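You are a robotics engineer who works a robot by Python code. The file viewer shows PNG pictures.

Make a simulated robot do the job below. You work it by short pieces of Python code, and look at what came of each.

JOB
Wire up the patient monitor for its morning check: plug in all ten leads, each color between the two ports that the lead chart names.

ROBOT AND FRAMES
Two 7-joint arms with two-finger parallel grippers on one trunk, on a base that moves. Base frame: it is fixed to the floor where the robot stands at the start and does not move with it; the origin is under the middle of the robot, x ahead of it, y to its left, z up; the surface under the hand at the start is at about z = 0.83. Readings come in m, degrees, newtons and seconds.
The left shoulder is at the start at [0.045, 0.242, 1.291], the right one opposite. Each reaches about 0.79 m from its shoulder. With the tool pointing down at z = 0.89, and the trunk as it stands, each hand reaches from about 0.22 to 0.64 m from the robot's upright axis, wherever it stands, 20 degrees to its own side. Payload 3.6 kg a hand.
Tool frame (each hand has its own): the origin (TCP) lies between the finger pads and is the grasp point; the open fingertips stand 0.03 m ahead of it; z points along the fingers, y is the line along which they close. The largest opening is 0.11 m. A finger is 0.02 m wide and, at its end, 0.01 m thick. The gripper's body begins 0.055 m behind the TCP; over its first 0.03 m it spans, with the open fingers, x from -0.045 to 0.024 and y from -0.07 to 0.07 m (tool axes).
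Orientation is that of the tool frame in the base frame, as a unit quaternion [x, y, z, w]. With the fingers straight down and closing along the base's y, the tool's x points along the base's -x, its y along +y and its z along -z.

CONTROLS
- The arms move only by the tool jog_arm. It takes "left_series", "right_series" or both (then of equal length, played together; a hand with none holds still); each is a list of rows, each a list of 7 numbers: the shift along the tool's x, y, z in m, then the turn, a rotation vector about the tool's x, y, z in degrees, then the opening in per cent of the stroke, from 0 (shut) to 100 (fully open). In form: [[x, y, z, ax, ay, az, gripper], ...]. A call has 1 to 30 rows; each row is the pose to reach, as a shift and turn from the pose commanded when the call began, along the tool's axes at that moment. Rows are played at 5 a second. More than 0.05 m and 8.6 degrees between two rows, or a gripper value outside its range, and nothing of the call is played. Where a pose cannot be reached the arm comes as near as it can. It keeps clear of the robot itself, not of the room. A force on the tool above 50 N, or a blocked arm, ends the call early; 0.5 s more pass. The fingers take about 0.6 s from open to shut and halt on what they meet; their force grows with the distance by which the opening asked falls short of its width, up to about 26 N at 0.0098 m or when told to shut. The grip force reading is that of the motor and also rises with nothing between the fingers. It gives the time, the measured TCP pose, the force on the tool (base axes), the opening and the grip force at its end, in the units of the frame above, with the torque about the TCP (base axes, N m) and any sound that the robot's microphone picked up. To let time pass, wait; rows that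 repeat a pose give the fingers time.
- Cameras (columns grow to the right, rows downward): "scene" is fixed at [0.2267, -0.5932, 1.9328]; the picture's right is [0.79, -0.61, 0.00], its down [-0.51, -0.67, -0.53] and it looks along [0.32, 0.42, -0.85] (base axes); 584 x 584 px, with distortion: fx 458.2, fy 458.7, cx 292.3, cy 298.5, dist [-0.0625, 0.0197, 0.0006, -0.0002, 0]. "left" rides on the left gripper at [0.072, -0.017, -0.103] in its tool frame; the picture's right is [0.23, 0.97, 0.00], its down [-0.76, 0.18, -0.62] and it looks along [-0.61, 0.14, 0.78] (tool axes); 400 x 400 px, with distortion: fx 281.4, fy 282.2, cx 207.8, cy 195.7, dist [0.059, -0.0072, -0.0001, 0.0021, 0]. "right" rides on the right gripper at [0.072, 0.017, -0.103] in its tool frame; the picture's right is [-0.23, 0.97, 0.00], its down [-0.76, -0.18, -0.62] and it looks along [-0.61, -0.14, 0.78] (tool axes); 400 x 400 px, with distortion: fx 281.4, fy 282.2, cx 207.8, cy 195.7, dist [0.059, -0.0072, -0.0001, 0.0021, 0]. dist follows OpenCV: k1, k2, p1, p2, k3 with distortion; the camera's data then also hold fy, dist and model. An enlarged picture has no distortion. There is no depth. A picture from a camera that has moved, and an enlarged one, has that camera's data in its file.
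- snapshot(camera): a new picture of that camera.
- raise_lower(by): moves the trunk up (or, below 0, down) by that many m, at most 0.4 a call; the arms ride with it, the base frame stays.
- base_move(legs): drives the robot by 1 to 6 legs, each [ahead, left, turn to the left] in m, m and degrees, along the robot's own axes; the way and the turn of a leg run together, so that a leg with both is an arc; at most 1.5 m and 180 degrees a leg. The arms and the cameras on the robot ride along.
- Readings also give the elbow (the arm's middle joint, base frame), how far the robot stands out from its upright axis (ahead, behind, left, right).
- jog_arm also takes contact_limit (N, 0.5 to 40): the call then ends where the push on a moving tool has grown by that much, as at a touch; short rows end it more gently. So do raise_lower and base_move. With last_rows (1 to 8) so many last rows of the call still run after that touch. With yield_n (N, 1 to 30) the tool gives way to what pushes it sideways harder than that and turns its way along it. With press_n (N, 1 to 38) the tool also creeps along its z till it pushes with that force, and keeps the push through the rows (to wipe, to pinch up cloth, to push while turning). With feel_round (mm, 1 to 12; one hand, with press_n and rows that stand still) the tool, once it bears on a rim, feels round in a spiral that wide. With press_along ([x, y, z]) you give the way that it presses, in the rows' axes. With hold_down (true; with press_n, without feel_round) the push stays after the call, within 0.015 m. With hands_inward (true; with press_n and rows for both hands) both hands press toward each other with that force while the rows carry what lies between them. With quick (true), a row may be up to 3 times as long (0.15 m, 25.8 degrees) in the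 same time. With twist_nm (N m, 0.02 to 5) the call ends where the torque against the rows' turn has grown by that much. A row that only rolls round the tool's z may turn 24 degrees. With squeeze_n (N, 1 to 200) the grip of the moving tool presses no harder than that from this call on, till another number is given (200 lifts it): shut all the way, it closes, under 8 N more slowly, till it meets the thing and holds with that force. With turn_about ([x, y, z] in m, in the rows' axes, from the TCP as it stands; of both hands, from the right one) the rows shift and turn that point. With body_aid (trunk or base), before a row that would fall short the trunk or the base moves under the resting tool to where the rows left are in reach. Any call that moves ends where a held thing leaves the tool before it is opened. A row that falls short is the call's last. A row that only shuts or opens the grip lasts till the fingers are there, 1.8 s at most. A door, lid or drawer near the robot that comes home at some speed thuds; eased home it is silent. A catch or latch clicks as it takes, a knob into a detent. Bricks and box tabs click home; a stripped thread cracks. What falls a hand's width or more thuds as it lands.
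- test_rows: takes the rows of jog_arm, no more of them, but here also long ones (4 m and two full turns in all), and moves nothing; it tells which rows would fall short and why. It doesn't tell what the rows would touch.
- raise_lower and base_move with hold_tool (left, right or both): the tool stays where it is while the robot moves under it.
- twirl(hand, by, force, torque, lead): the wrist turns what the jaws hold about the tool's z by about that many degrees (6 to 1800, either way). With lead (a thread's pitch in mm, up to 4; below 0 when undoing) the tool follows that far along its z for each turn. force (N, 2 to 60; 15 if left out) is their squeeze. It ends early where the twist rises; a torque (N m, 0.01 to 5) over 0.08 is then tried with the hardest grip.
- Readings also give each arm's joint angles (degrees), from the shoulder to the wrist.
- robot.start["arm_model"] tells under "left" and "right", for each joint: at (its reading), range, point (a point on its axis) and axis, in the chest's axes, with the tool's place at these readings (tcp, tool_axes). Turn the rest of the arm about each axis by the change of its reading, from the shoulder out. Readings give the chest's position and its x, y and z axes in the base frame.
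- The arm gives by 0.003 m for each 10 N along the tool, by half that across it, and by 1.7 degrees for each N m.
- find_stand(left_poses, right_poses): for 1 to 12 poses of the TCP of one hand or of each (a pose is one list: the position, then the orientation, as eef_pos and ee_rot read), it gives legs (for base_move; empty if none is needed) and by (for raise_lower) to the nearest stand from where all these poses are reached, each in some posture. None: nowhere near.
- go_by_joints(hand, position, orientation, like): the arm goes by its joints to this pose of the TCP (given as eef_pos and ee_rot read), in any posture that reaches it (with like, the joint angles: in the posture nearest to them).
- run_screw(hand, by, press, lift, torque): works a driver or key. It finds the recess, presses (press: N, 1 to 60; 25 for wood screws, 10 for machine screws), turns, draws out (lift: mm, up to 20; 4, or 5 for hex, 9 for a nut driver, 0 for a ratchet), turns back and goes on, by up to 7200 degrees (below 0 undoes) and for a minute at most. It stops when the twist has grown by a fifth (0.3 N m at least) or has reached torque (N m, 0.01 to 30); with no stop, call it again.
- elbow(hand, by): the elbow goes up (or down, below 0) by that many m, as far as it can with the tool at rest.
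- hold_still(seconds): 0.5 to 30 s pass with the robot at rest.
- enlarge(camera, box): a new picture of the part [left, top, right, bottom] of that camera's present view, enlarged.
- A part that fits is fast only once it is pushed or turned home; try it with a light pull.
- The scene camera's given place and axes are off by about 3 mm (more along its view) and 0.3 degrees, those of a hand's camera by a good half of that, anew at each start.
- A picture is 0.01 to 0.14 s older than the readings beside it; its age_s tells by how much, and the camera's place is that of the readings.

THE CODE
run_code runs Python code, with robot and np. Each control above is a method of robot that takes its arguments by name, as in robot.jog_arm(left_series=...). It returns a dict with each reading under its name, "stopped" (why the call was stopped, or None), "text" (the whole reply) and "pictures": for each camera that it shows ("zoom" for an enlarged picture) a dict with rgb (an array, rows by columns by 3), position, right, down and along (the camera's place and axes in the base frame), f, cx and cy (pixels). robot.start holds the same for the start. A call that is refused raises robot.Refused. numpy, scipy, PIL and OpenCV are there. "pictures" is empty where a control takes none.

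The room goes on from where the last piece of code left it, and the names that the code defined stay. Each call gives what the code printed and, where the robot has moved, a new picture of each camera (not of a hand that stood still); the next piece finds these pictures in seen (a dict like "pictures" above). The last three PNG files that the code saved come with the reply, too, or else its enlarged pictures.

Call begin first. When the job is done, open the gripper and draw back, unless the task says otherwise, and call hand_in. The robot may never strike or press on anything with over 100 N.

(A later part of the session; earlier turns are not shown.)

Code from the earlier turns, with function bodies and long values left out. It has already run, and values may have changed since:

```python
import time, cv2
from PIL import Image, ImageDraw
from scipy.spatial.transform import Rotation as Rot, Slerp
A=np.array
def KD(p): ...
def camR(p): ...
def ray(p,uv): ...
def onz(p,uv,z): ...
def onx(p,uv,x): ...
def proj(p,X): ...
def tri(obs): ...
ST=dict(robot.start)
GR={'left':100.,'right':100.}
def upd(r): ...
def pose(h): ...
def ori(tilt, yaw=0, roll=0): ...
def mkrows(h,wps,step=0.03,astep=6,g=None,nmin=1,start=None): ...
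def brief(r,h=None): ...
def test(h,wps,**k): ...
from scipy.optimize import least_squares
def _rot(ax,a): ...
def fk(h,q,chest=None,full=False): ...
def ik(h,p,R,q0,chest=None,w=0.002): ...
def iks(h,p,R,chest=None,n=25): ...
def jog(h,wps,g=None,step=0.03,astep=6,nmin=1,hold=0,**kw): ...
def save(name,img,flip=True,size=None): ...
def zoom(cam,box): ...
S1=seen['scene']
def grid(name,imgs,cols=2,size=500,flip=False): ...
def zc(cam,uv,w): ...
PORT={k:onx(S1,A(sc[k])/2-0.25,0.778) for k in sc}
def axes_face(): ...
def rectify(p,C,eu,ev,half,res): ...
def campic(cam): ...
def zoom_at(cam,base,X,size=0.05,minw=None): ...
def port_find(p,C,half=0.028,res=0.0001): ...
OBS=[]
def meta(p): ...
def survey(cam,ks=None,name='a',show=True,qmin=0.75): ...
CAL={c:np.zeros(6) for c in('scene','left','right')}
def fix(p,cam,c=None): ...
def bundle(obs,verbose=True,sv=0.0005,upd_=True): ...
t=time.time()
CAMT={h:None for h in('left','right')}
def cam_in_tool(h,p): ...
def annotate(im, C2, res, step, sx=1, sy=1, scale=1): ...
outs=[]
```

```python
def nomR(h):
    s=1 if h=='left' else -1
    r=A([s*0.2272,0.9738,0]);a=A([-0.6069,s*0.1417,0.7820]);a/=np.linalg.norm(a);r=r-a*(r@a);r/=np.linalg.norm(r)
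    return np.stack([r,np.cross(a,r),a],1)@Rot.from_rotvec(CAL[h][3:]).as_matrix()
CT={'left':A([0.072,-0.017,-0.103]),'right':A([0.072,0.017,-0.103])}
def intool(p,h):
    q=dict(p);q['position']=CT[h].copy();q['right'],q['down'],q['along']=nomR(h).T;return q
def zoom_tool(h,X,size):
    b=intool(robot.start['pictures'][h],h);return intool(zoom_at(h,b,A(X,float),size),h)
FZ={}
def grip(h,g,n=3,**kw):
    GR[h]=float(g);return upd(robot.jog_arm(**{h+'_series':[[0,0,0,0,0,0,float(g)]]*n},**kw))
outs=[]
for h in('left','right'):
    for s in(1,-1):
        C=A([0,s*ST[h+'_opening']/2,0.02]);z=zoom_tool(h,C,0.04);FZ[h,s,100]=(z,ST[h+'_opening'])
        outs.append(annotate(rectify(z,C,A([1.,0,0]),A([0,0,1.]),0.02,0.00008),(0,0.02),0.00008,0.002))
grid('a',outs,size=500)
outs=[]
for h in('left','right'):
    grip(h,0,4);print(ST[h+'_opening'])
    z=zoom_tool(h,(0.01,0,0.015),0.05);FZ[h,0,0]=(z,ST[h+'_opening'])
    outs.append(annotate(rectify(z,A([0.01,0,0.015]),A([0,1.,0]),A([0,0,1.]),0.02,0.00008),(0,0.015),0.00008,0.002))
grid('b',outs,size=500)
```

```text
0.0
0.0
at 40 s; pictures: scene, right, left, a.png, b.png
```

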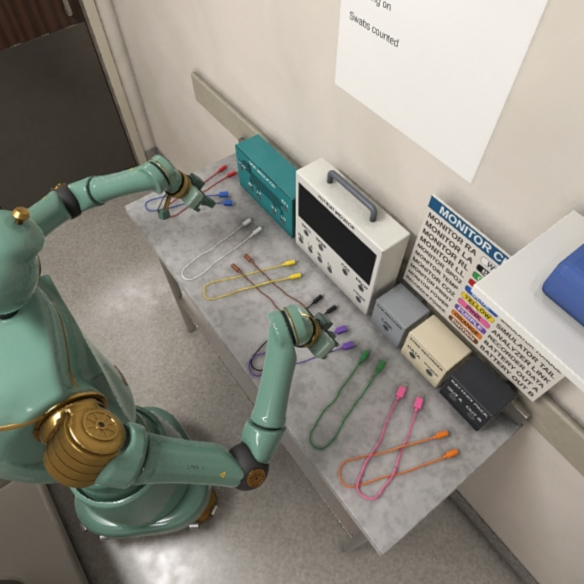

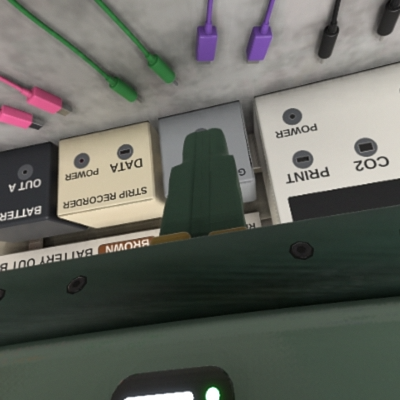

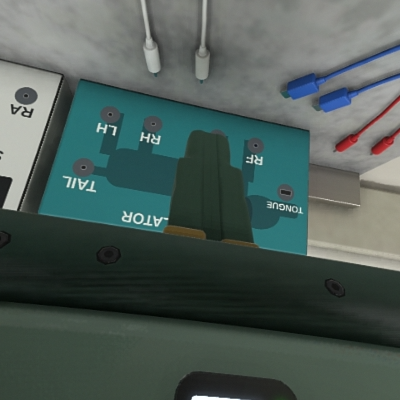

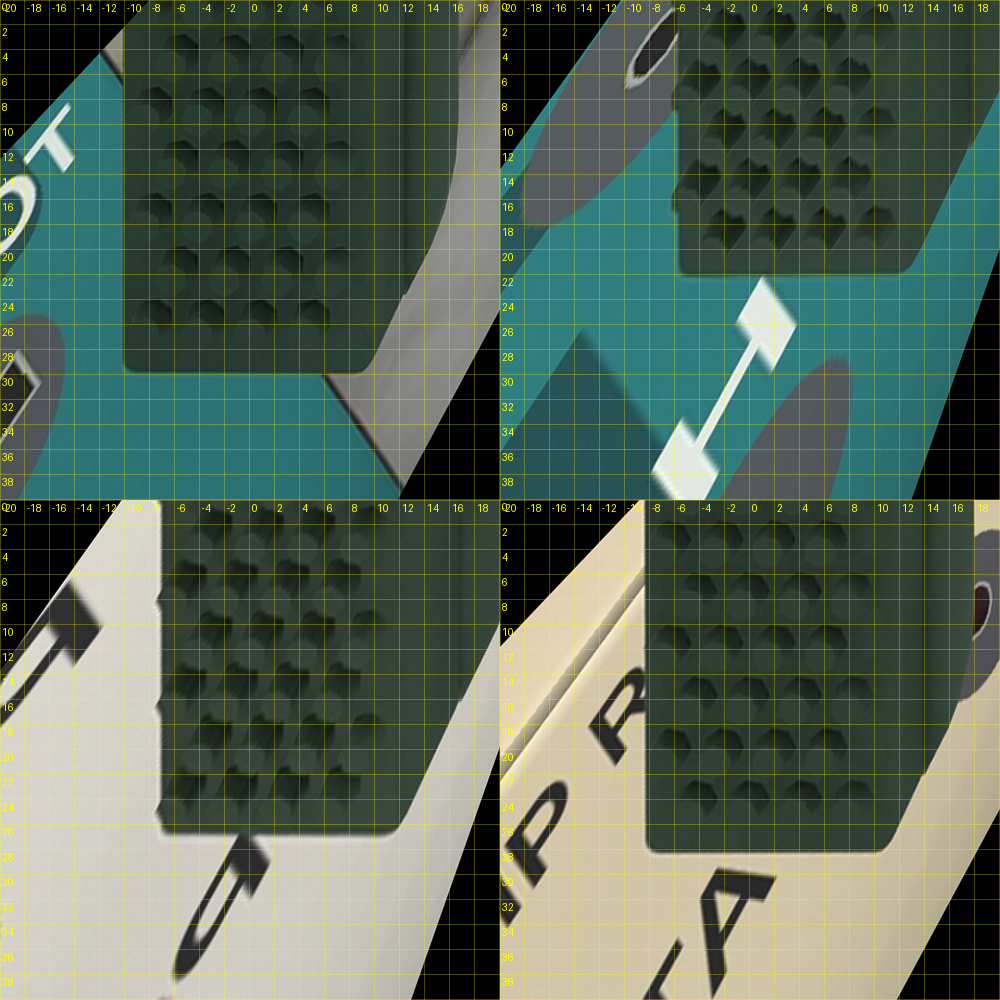

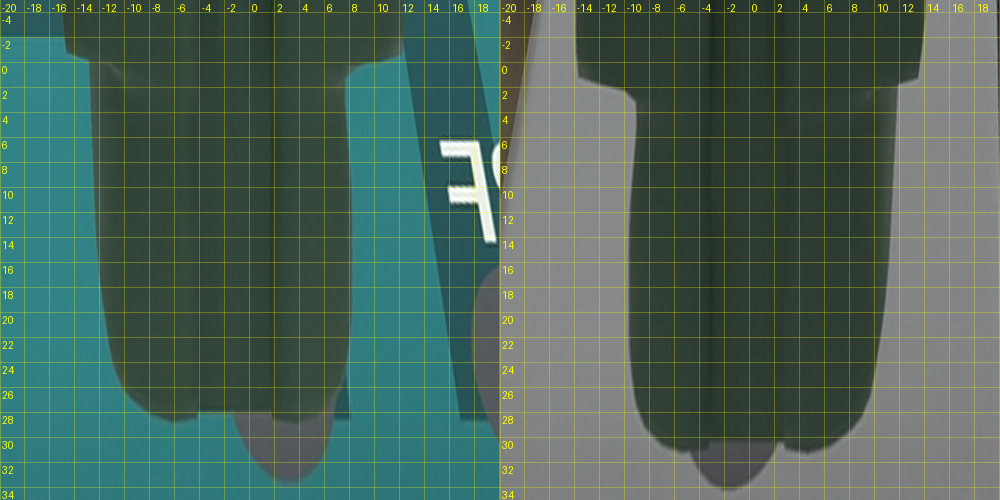

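```python
meas={'left':[((-10.1,54.9,29.9),1),((-5.7,-54.9,21.9),-1),((10,-1.2,28.0),0)],'right':[((-7.0,55,26.8),1),((-8.3,-55,28.3),-1),((10,-0.3,30.3),0)]}
def f(x):
    res=[];e,T,w=x[6:9]
    for i,h in enumerate(('left','right')):
        c0=CT[h]*1000;c=c0+x[3*i:3*i+3]
        for m,s in meas[h]:
            d=A(m)-c0;d/=np.linalg.norm(d);X=A([-w,s*(55+e),T]) if s else A([w,0,T])
            v=X-c;res+=list((v-d*(v@d))/0.15)
        res+=list(x[3*i:3*i+3]/1.5)
    res+=[(w-10)/0.4,e/1.0]
    return A(res)
s=least_squares(f,np.r_[np.zeros(6),0,29,10]);print(s.x,s.fun.round(1))
for i,h in enumerate(('left','right')): CT[h]=CT[h]+s.x[3*i:3*i+3]/1000
TIP=s.x[7]/1000;print(CT,TIP)
grip('left',40,2);grip('right',40,2)
def top(cam,C,size=0.06,z=None,res=None,step=0.005,base=None):
    C=A(C,float);b=base or campic(cam);zz=fix(zoom_at(cam,b,C,size*1.15),cam);res=res or size/500
    return annotate(rectify(zz,C,A([0,-1.,0]),A([-1.,0,0]),size/2,res),(C[1],C[0]),res,step,-1,-1)
Sf=fix(S1,'scene')
PL={}
for k,uv in dict(white1=(247,221),white2=(257,231),yellow1=(290,263),yellow2=(296,276),black1=(317,299),black2=(331,310),purple1=(341,329),purple2=(349,345),green1=(365,355),green2=(381,365),pink1=(401,393),pink2=(418,403),orange1=(442,435),orange2=(452,453),brown1=(249,258),brown2=(236,268),blue1=(223,194),blue2=(228,203),red1=(222,169),red2=(231,175)).items():
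    PL[k]=onz(Sf,uv,0.836);print(k,PL[k])
grid('a',[top('scene',PL[k]) for k in('white1','white2','purple2','orange1')])
grid('b',[top('left',PL[k]) for k in('white1','white2')]+[top('right',PL[k]) for k in('purple2','green1')])
```

```text
[ 0.1009  1.2069  0.2904 -0.7895  0.0021 -0.2904  0.7093 29.1892  9.6552] [-1.2  0.4 -1.   1.4  0.4  1.  -0.1 -0.8  0.   0.1  0.8  0.2 -1.2 -0.7 -0.6  0.9 -0.6  0.2  0.3  1.2  0.3 -0.5  0.  -0.2 -0.9  0.7]
{'left': array([ 0.0721, -0.0158, -0.1027]), 'right': array([ 0.0712,  0.017 , -0.1033])} 0.029189177587873486
white1 [0.7021 0.2784 0.836 ]
white2 [0.7038 0.2251 0.836 ]
yellow1 [0.7113 0.0635 0.836 ]
yellow2 [0.6969 0.0152 0.836 ]
black1 [ 0.6962 -0.0835  0.836 ]
black2 [ 0.7046 -0.1353  0.836 ]
purple1 [ 0.688  -0.1979  0.836 ]
purple2 [ 0.6738 -0.2477  0.836 ]
green1 [ 0.6882 -0.2953  0.836 ]
green2 [ 0.7023 -0.3419  0.836 ]
pink1 [ 0.6903 -0.4288  0.836 ]
pink2 [ 0.7058 -0.4735  0.836 ]
orange1 [ 0.6949 -0.5659  0.836 ]
orange2 [ 0.6825 -0.6102  0.836 ]
brown1 [0.6245 0.1526 0.836 ]
brown2 [0.5731 0.1453 0.836 ]
blue1 [0.7052 0.4259 0.836 ]
blue2 [0.6963 0.3812 0.836 ]
red1 [0.7671 0.5304 0.836 ]
red2 [0.7756 0.486  0.836 ]
at 41 s; pictures: scene, right, left, a.png, b.png
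```

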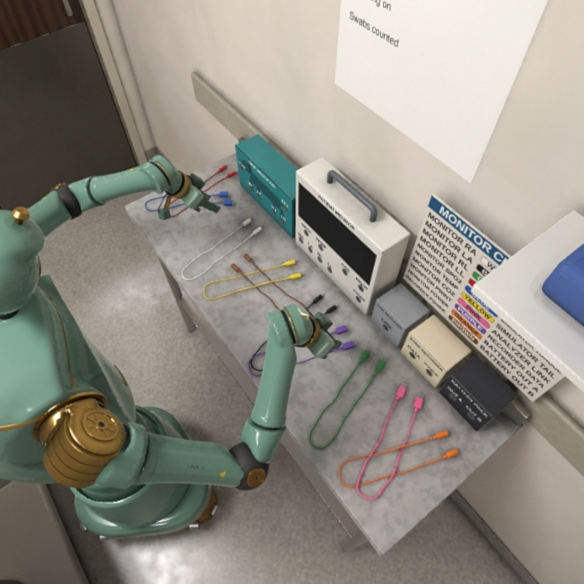

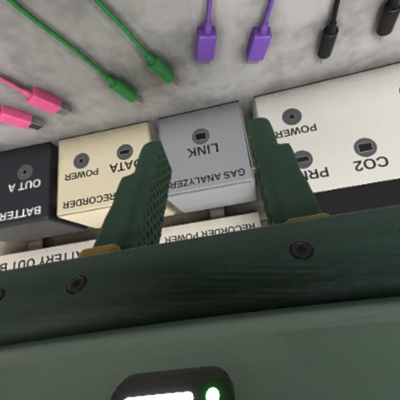

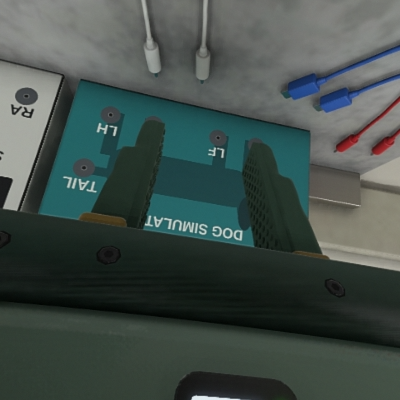

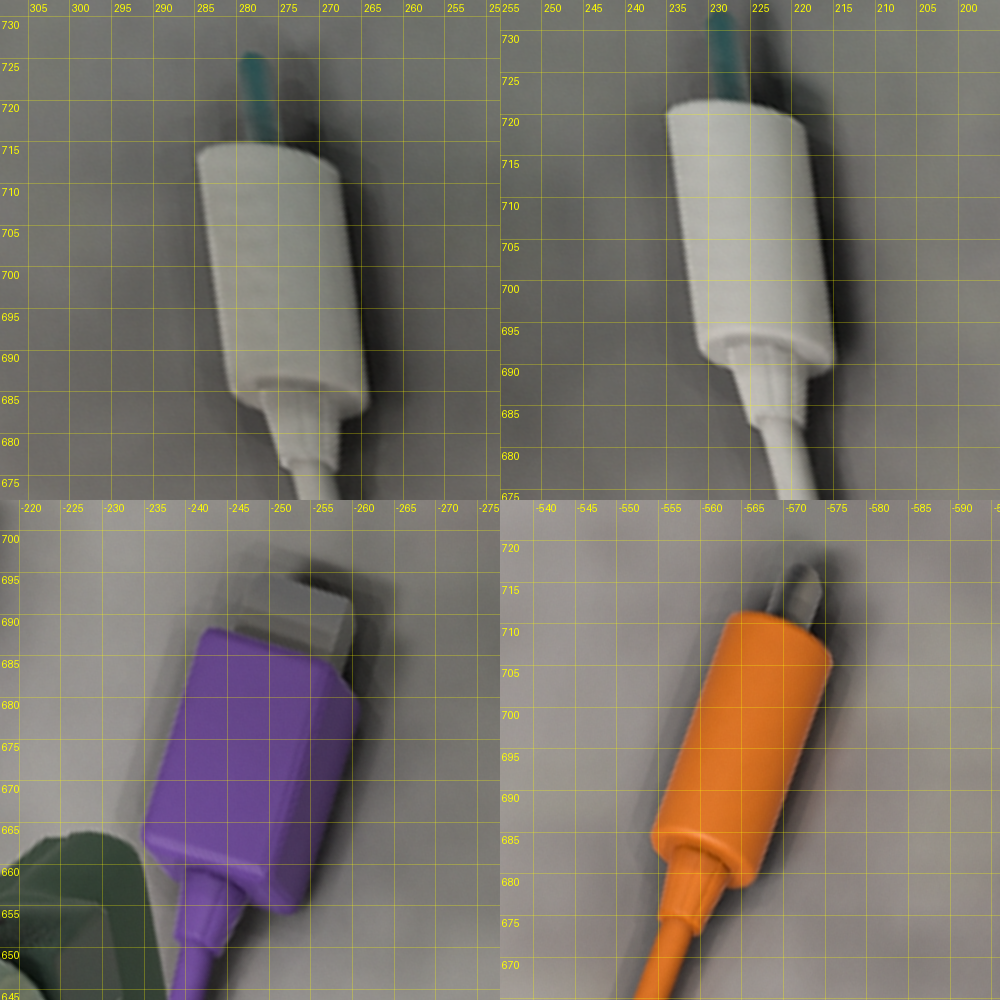

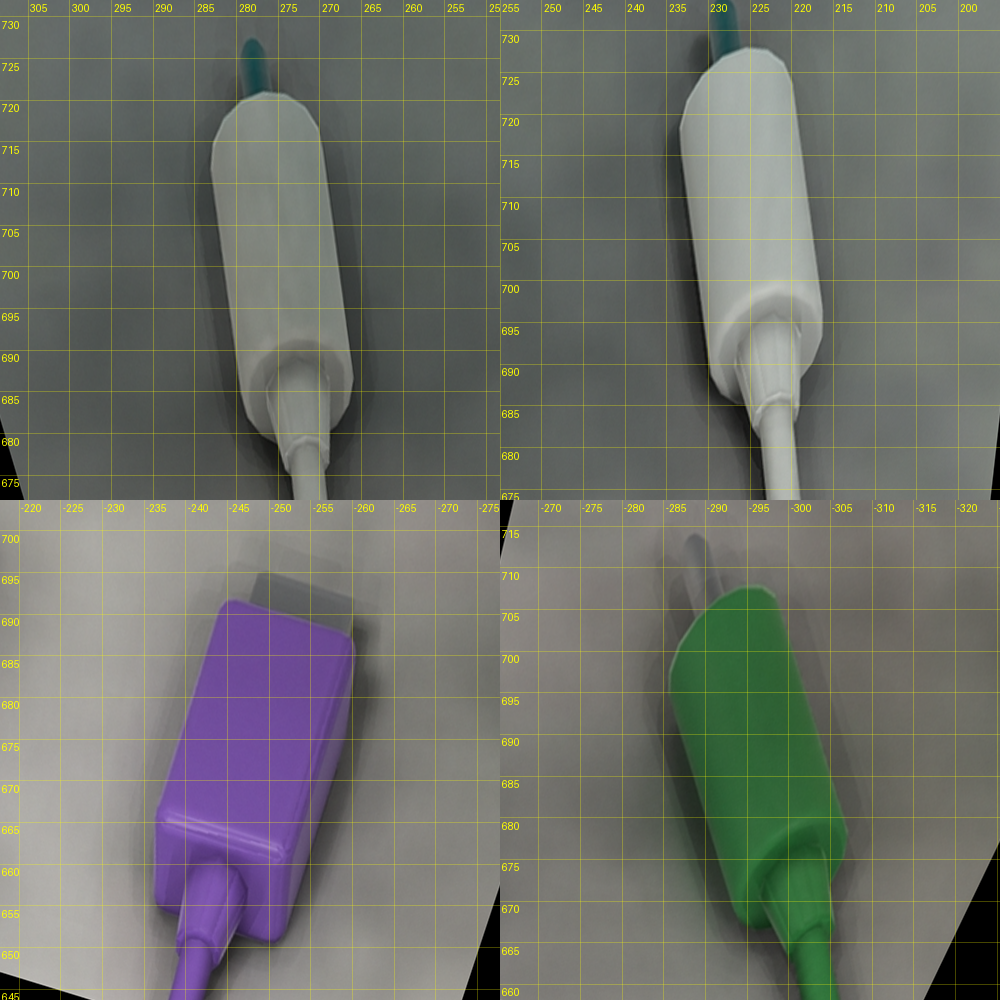

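```python
jog('right',[((0.58,-0.17,1.0),ori(0,0))],g=100)
jog('left',[((0.50,0.13,0.98),ori(-5,0))],g=100)
b=campic('left');save('a',b['rgb'],size=1000)
b=campic('right');save('b',b['rgb'],size=1000)
```

```text
at 45 s; pictures: scene, right, left, a.png, b.png
```

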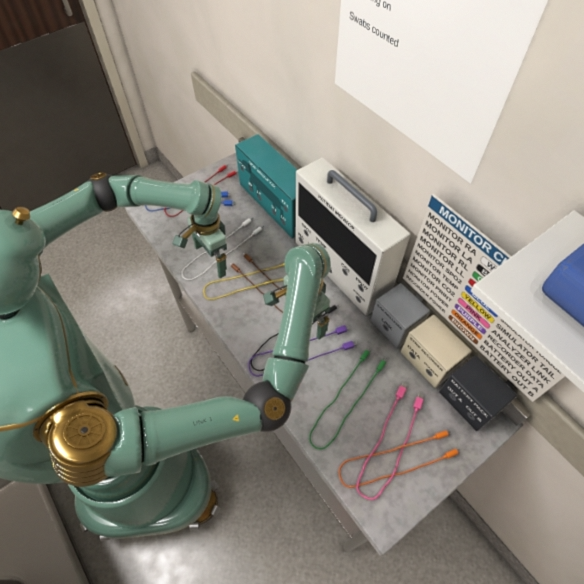

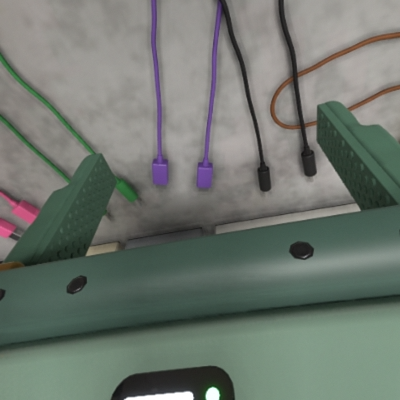

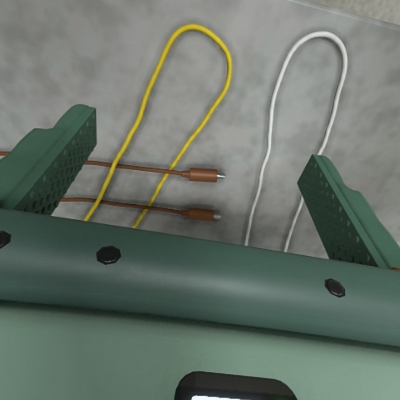

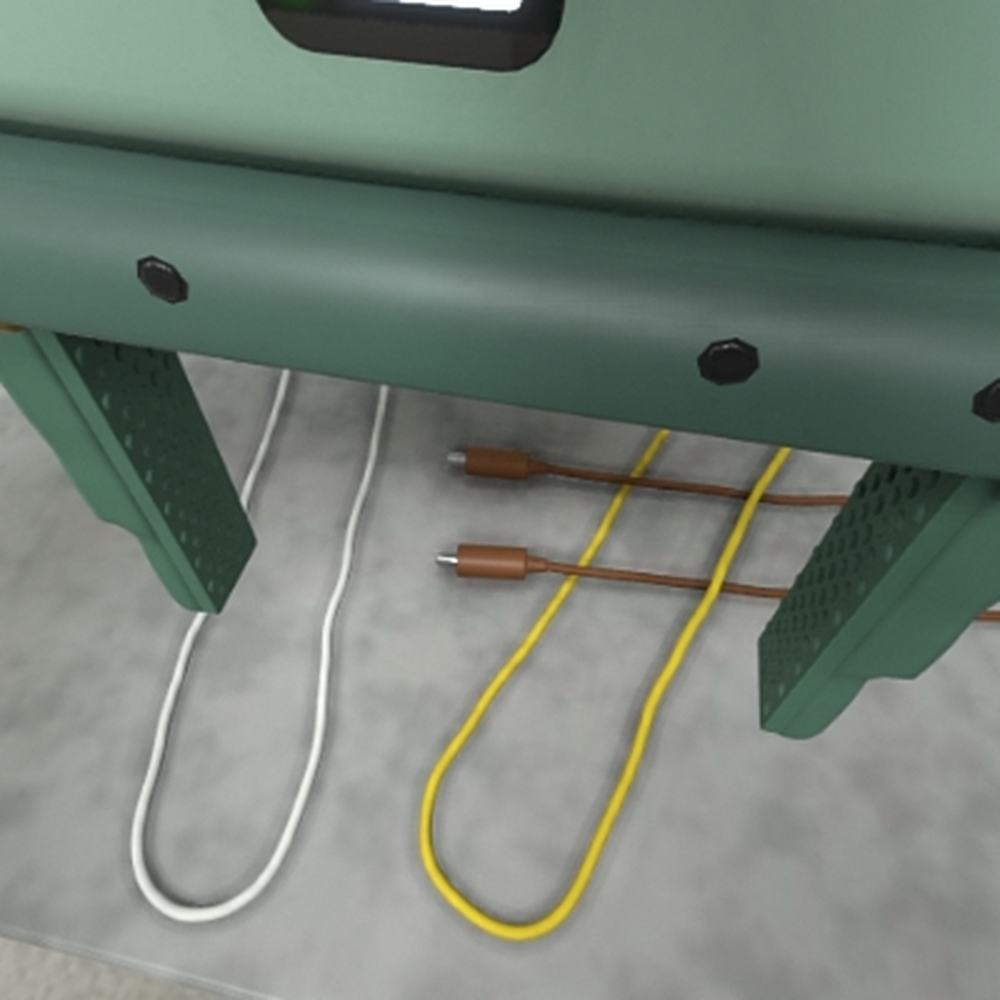

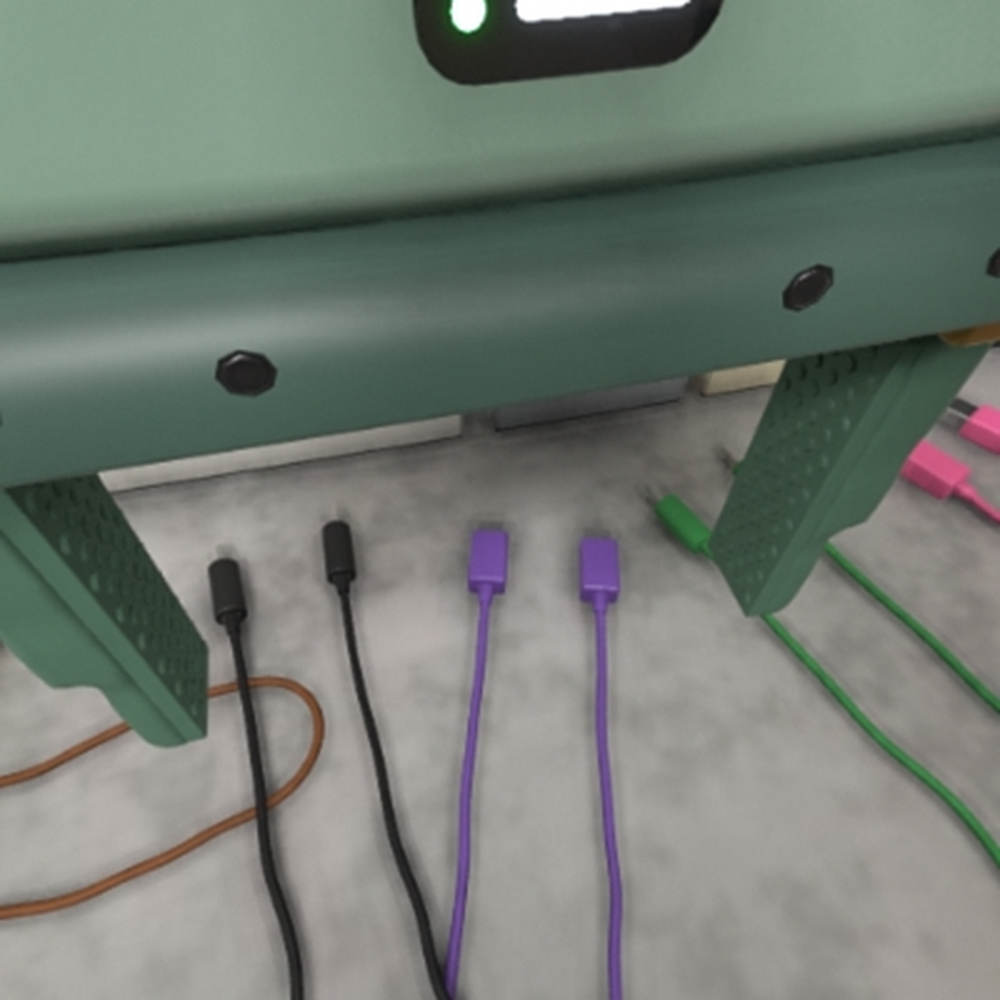

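```python
grid('a',[zc('left',(147,207),45)['rgb'],zc('left',(112,167),45)['rgb'],zc('right',(295,80),45)['rgb'],zc('right',(300,125),45)['rgb']],flip=True)
```

```text
at 45 s; pictures: a.png
```

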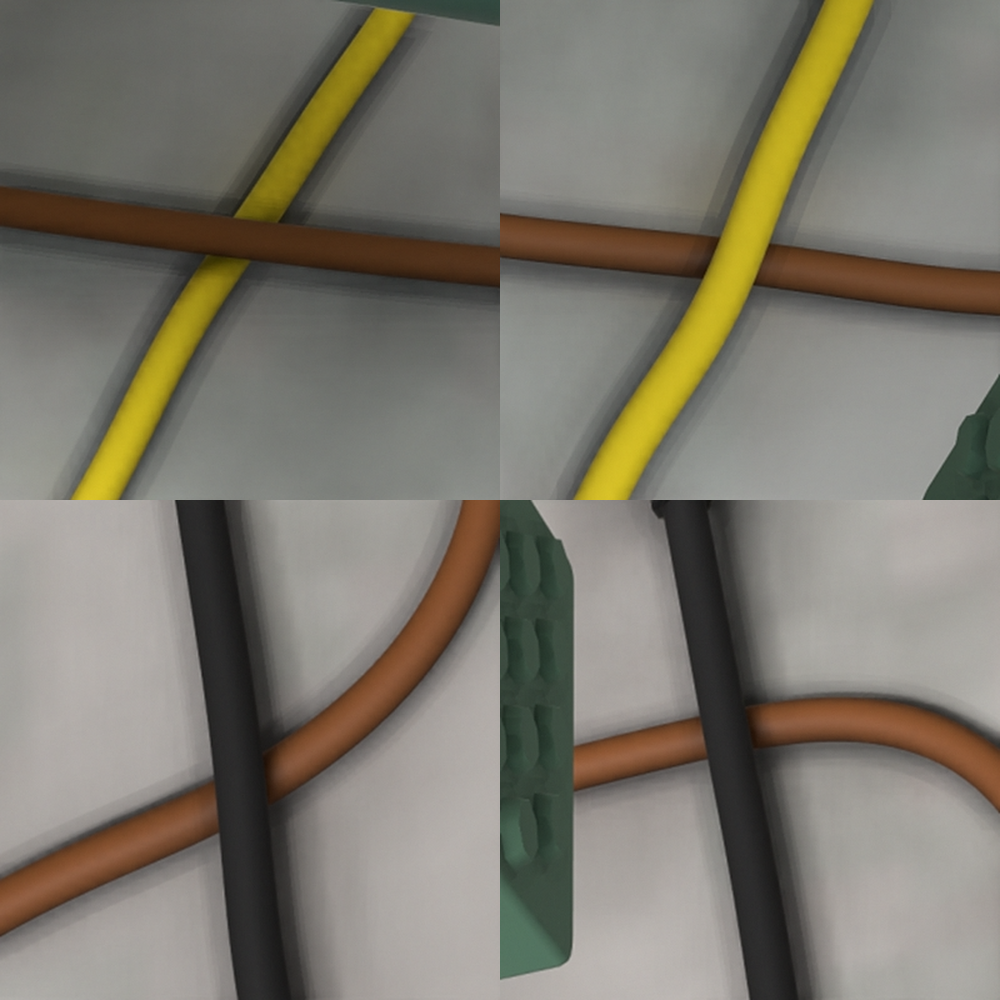

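```python
def rect2(p,xr,yr,z,res):
    xs=np.arange(xr[1],xr[0],-res);ys=np.arange(yr[1],yr[0],-res)
    Y,X=np.meshgrid(ys,xs);P=np.stack([X,Y,np.full_like(X,z)],-1).reshape(-1,3)
    c=(P-p['position'])@camR(p);x=c[:,0]/c[:,2];y=c[:,1]/c[:,2]
    K,D=KD(p);r2=x*x+y*y;k=1+D[0]*r2+D[1]*r2*r2
    mu=(K[0,0]*x*k+K[0,2]);mv=(K[1,1]*y*k+K[1,2]);bad=(r2>1.5)|(c[:,2]<0.01);mu[bad]=-10
    return cv2.remap(p['rgb'],mu.reshape(X.shape).astype('f'),mv.reshape(X.shape).astype('f'),cv2.INTER_CUBIC,borderValue=0)
def mapimg(ps,xr=(0.40,0.80),yr=(-0.68,0.60),res=0.0008,z=0.833,step=0.05,ports=True):
    im=None
    for p in ps:
        o=rect2(p,xr,yr,z,res)
        if im is None: im=o
        else:
            m=cv2.erode((o.sum(2)>0).astype('uint8'),np.ones((5,5)))>0;im[m]=o[m]
    I=Image.fromarray(im);d=ImageDraw.Draw(I,'RGBA')
    for y in np.arange(np.ceil(yr[0]/step),yr[1]/step)*step:
        u=(yr[1]-y)/res;d.line([(u,0),(u,im.shape[0])],fill=(0,255,255,45));d.text((u+2,im.shape[0]-12),'%.2f'%y,fill=(0,255,255,255))
    for x in np.arange(np.ceil(xr[0]/step),xr[1]/step)*step:
        v=(xr[1]-x)/res;d.line([(0,v),(im.shape[1],v)],fill=(0,255,255,45));d.text((2,v+2),'%.2f'%x,fill=(0,255,255,255))
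    if ports:
        for k,P in PORT.items():
            u=(yr[1]-P[1])/res;v=(xr[1]-P[0])/res-(12 if P[2]>0.9 else 0);d.line([(u,v-6),(u,v)],fill=(255,0,0,255),width=2);d.text((u+3,v-10),k,fill=(255,60,60,255))
    return I
def scenemap(name='m',xr=(0.40,0.80),yr=(-0.68,0.60),res=0.0008):
    b=campic('scene');ps=[fix(b,'scene')]
    for y in np.arange(yr[0]+0.1,yr[1]+0.05,0.22):
        ps.append(fix(zoom_at('scene',b,(0.6,y,0.83),0.48),'scene'))
    mapimg(ps,xr,yr,res).save(name+'.png')
jog('left',[((0.50,0.42,1.05),ori(0,0))],hold=1)
jog('right',[((0.45,-0.17,1.08),ori(-5,0))],hold=1)
bl=campic('left');br=campic('right')
zl=[fix(zoom('left',[100,0,330,230]),'left')];zr=[fix(zoom('right',[100,0,330,230]),'right')]
mapimg([fix(bl,'left')]+zl,(0.40,0.82),(0.2,0.62),0.00045).save('a.png')
mapimg([fix(br,'right')]+zr,(0.40,0.78),(-0.36,0.02),0.0004).save('b.png')
jog('right',[((0.33,-0.05,1.12),ori(0,0))],hold=1)
scenemap()
```

```text
at 51 s; pictures: scene, right, left, a.png, b.png, m.png
```

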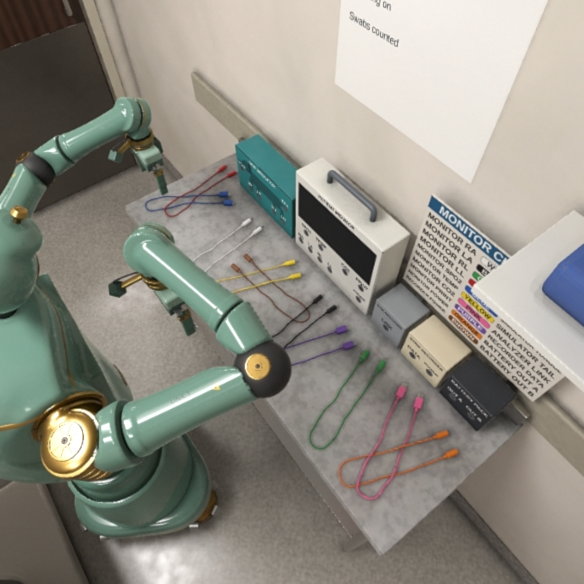

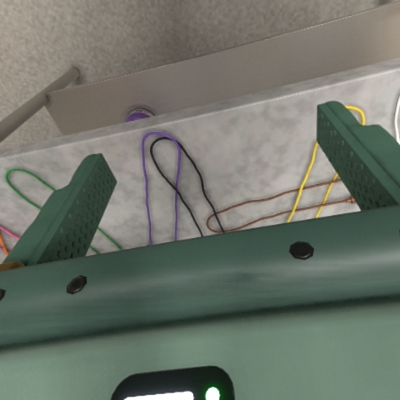

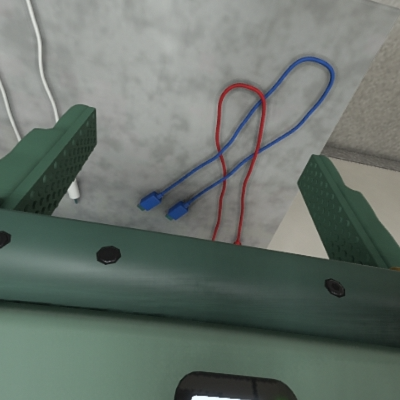

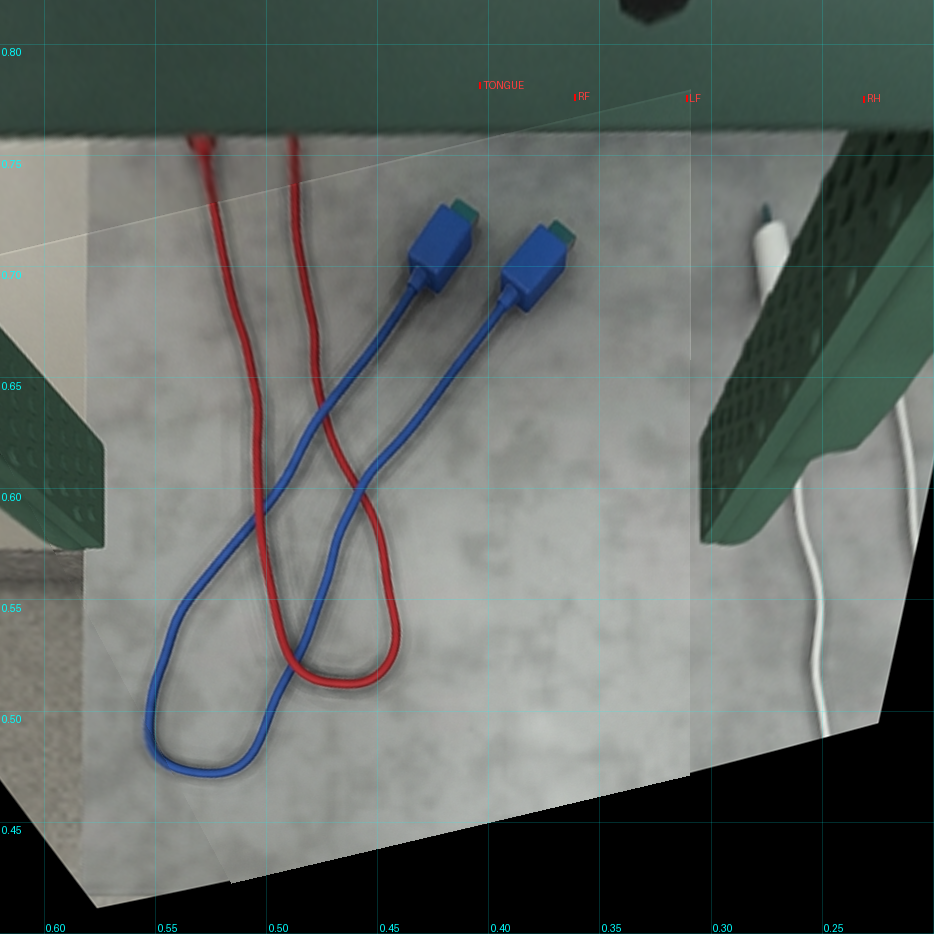

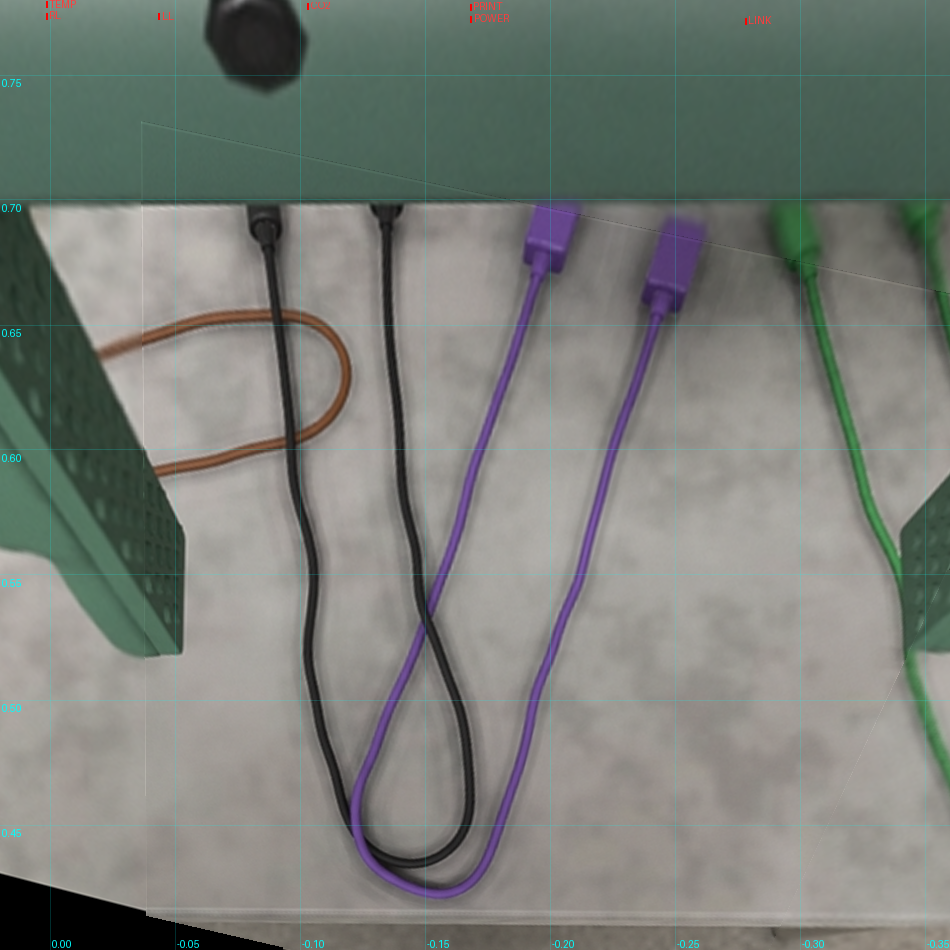

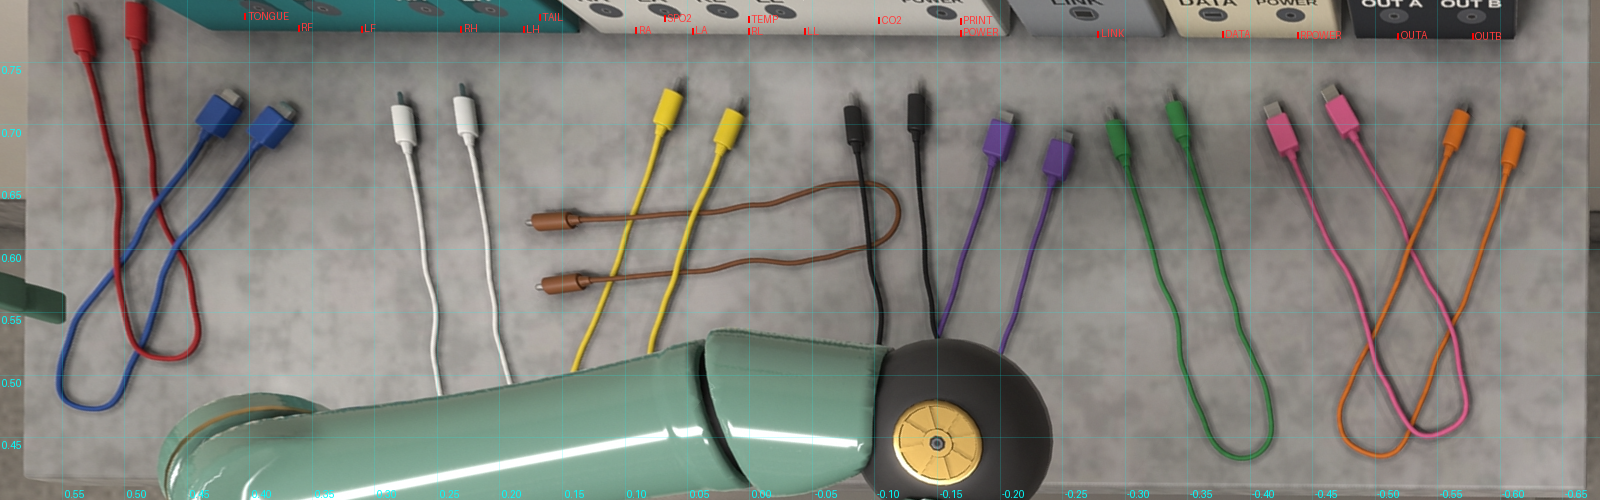

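```python
z=zoom('scene',[0,384,200,584]);save('a',z['rgb'],flip=False,size=800)
for wp in [((0.30,-0.42,1.12),ori(0,-90))],[((0.30,-0.42,1.12),ori(0,-150))]:
    print(test('right',wp))
jog('right',[((0.32,-0.42,1.12),ori(0,-90))],hold=1);b1=campic('right')
tx=test('right',[((0.32,-0.42,1.12),ori(0,-160))]);print(tx)
if 'every' in tx: jog('right',[((0.32,-0.42,1.12),ori(0,-160))],hold=1)
b2=campic('right');brief({},'right')
grid('b',[b1['rgb'],b2['rgb']],flip=True,size=600)
```

```text
right hand would fall short: row 7, 8 (row 7: joint 1, 7 at its end (1 is at the shoulder); short by 0.016 m and 4.0 degrees; another posture of the arm reaches the last pose; with body_aid the robot looks for a place from which the rows are in reach)
right hand would fall short: row 8, 9, 10, 11, 12, 13 (row 8: joint 1, 7 at its end (1 is at the shoulder); short by 0.02 m and 8.0 degrees; another posture of the arm reaches the last pose; with body_aid the robot looks for a place from which the rows are in reach)
right hand would fall short: row 1, 2, 3, 4, 5, 6, 7 (row 1: joint 1, 7 at its end (1 is at the shoulder); short by 0.006 m and 11.0 degrees; another posture of the arm reaches the last pose; with body_aid the robot looks for a place from which the rows are in reach)
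right p [ 0.3216 -0.376   1.1217] F [-1.3, -0.3, -0.1] M [-0.03, -0.01, -0.02] open 0.1097 gf 0.0 elb [0.111, -0.5541, 1.2254] q [161.6, 85.3, -129.5, 129.6, 158.8, -133.7, 173.4]
at 54 s; pictures: scene, right, a.png, b.png
```

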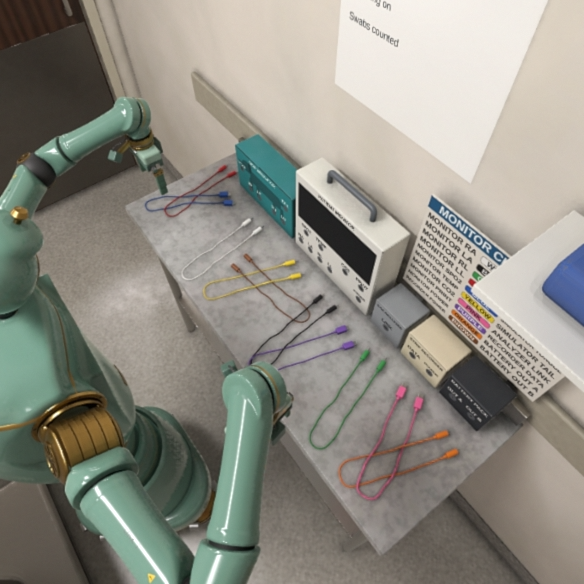

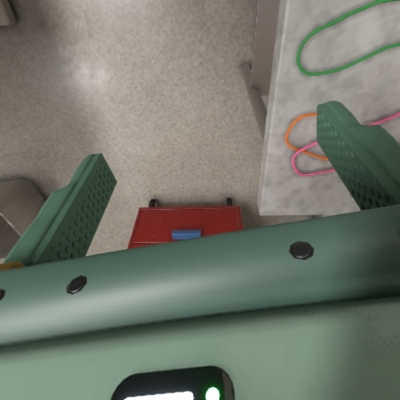

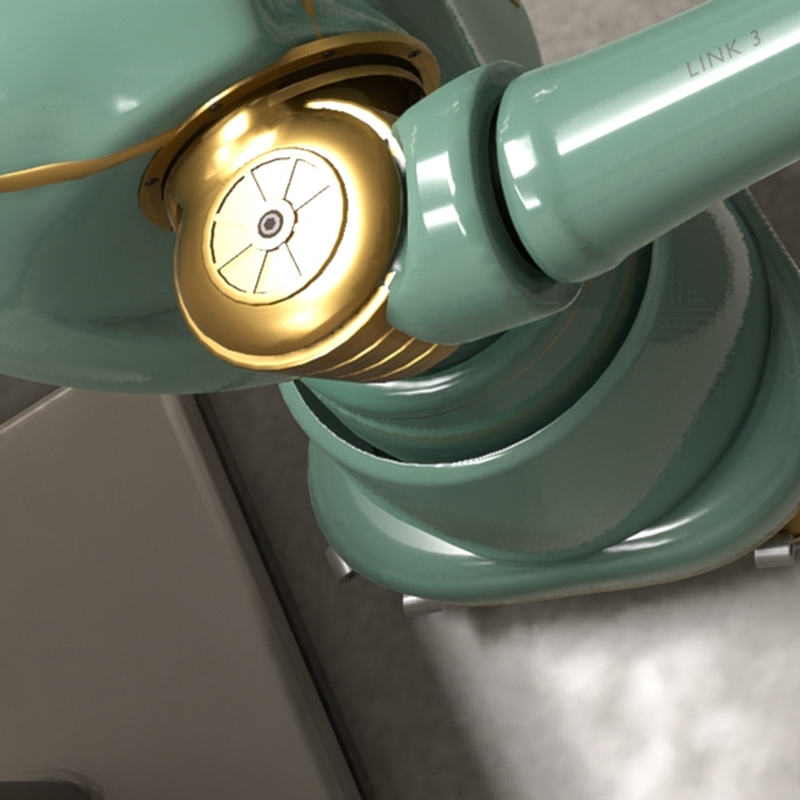

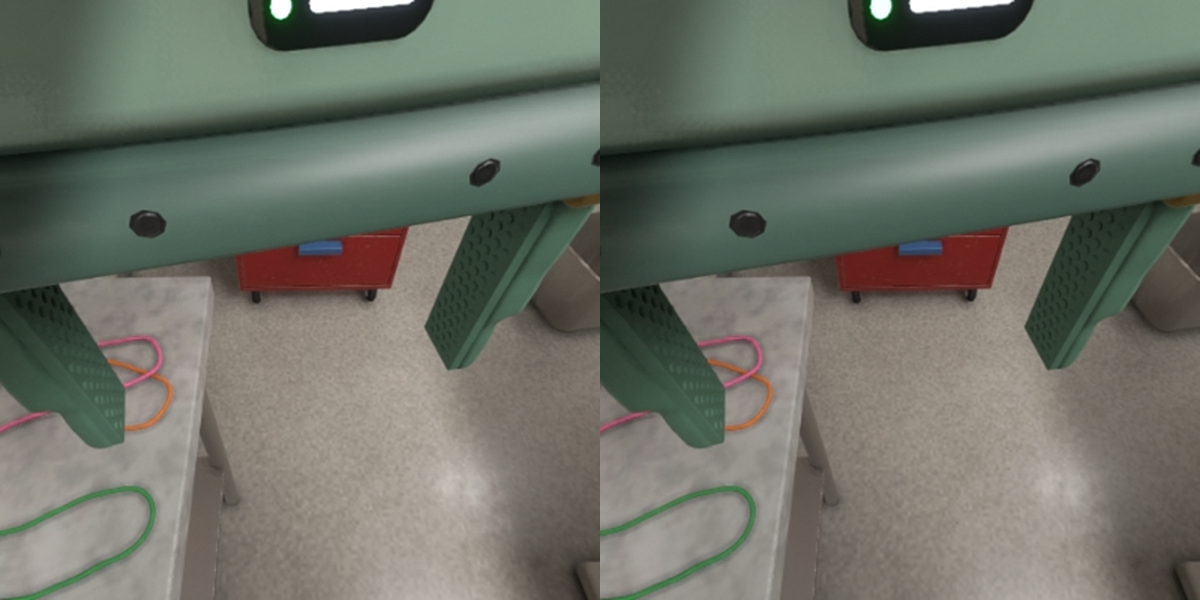

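```python
for n,uv in dict(w1=(153,206),w2=(229,204),ped=(17,22),ped2=(2,22),bucket=(42,205),bucket2=(25,180),leg=(245,66)).items(): print(n,onz(b2,uv,0))
for zz in (0.0,0.1,0.15,0.2): print(zz,onz(S1,(46,482),zz),onz(S1,(88,584),zz))
print(ST['stands out'])
def safe(h,wps,**k):
    tx=test(h,wps)
    if 'every row' not in tx: raise RuntimeError(tx)
    return jog(h,wps,**k)
tgt=A([0.50,-0.25,1.05]);R=ori(30,0)
print(test('right',[(tgt,R)]))
```

```text
w1 [-0.0286 -1.3408  0.    ]
w2 [ 0.4062 -1.3382  0.    ]
ped [-0.3834 -0.4478  0.    ]
ped2 [-0.437  -0.4476  0.    ]
bucket [-0.6497 -1.3148  0.    ]
bucket2 [-0.6684 -1.1424  0.    ]
leg [ 0.4584 -0.6131  0.    ]
0.0 [-0.3612  0.2844  0.    ] [-0.3761 -0.1503  0.    ]
0.1 [-0.3308  0.239   0.1   ] [-0.345  -0.1732  0.1   ]
0.15 [-0.3156  0.2163  0.15  ] [-0.3294 -0.1847  0.15  ]
0.2 [-0.3004  0.1936  0.2   ] [-0.3138 -0.1962  0.2   ]
[0.549, 0.27, 0.574, 0.619]
every row is in reach
at 54 s; pictures: scene
```

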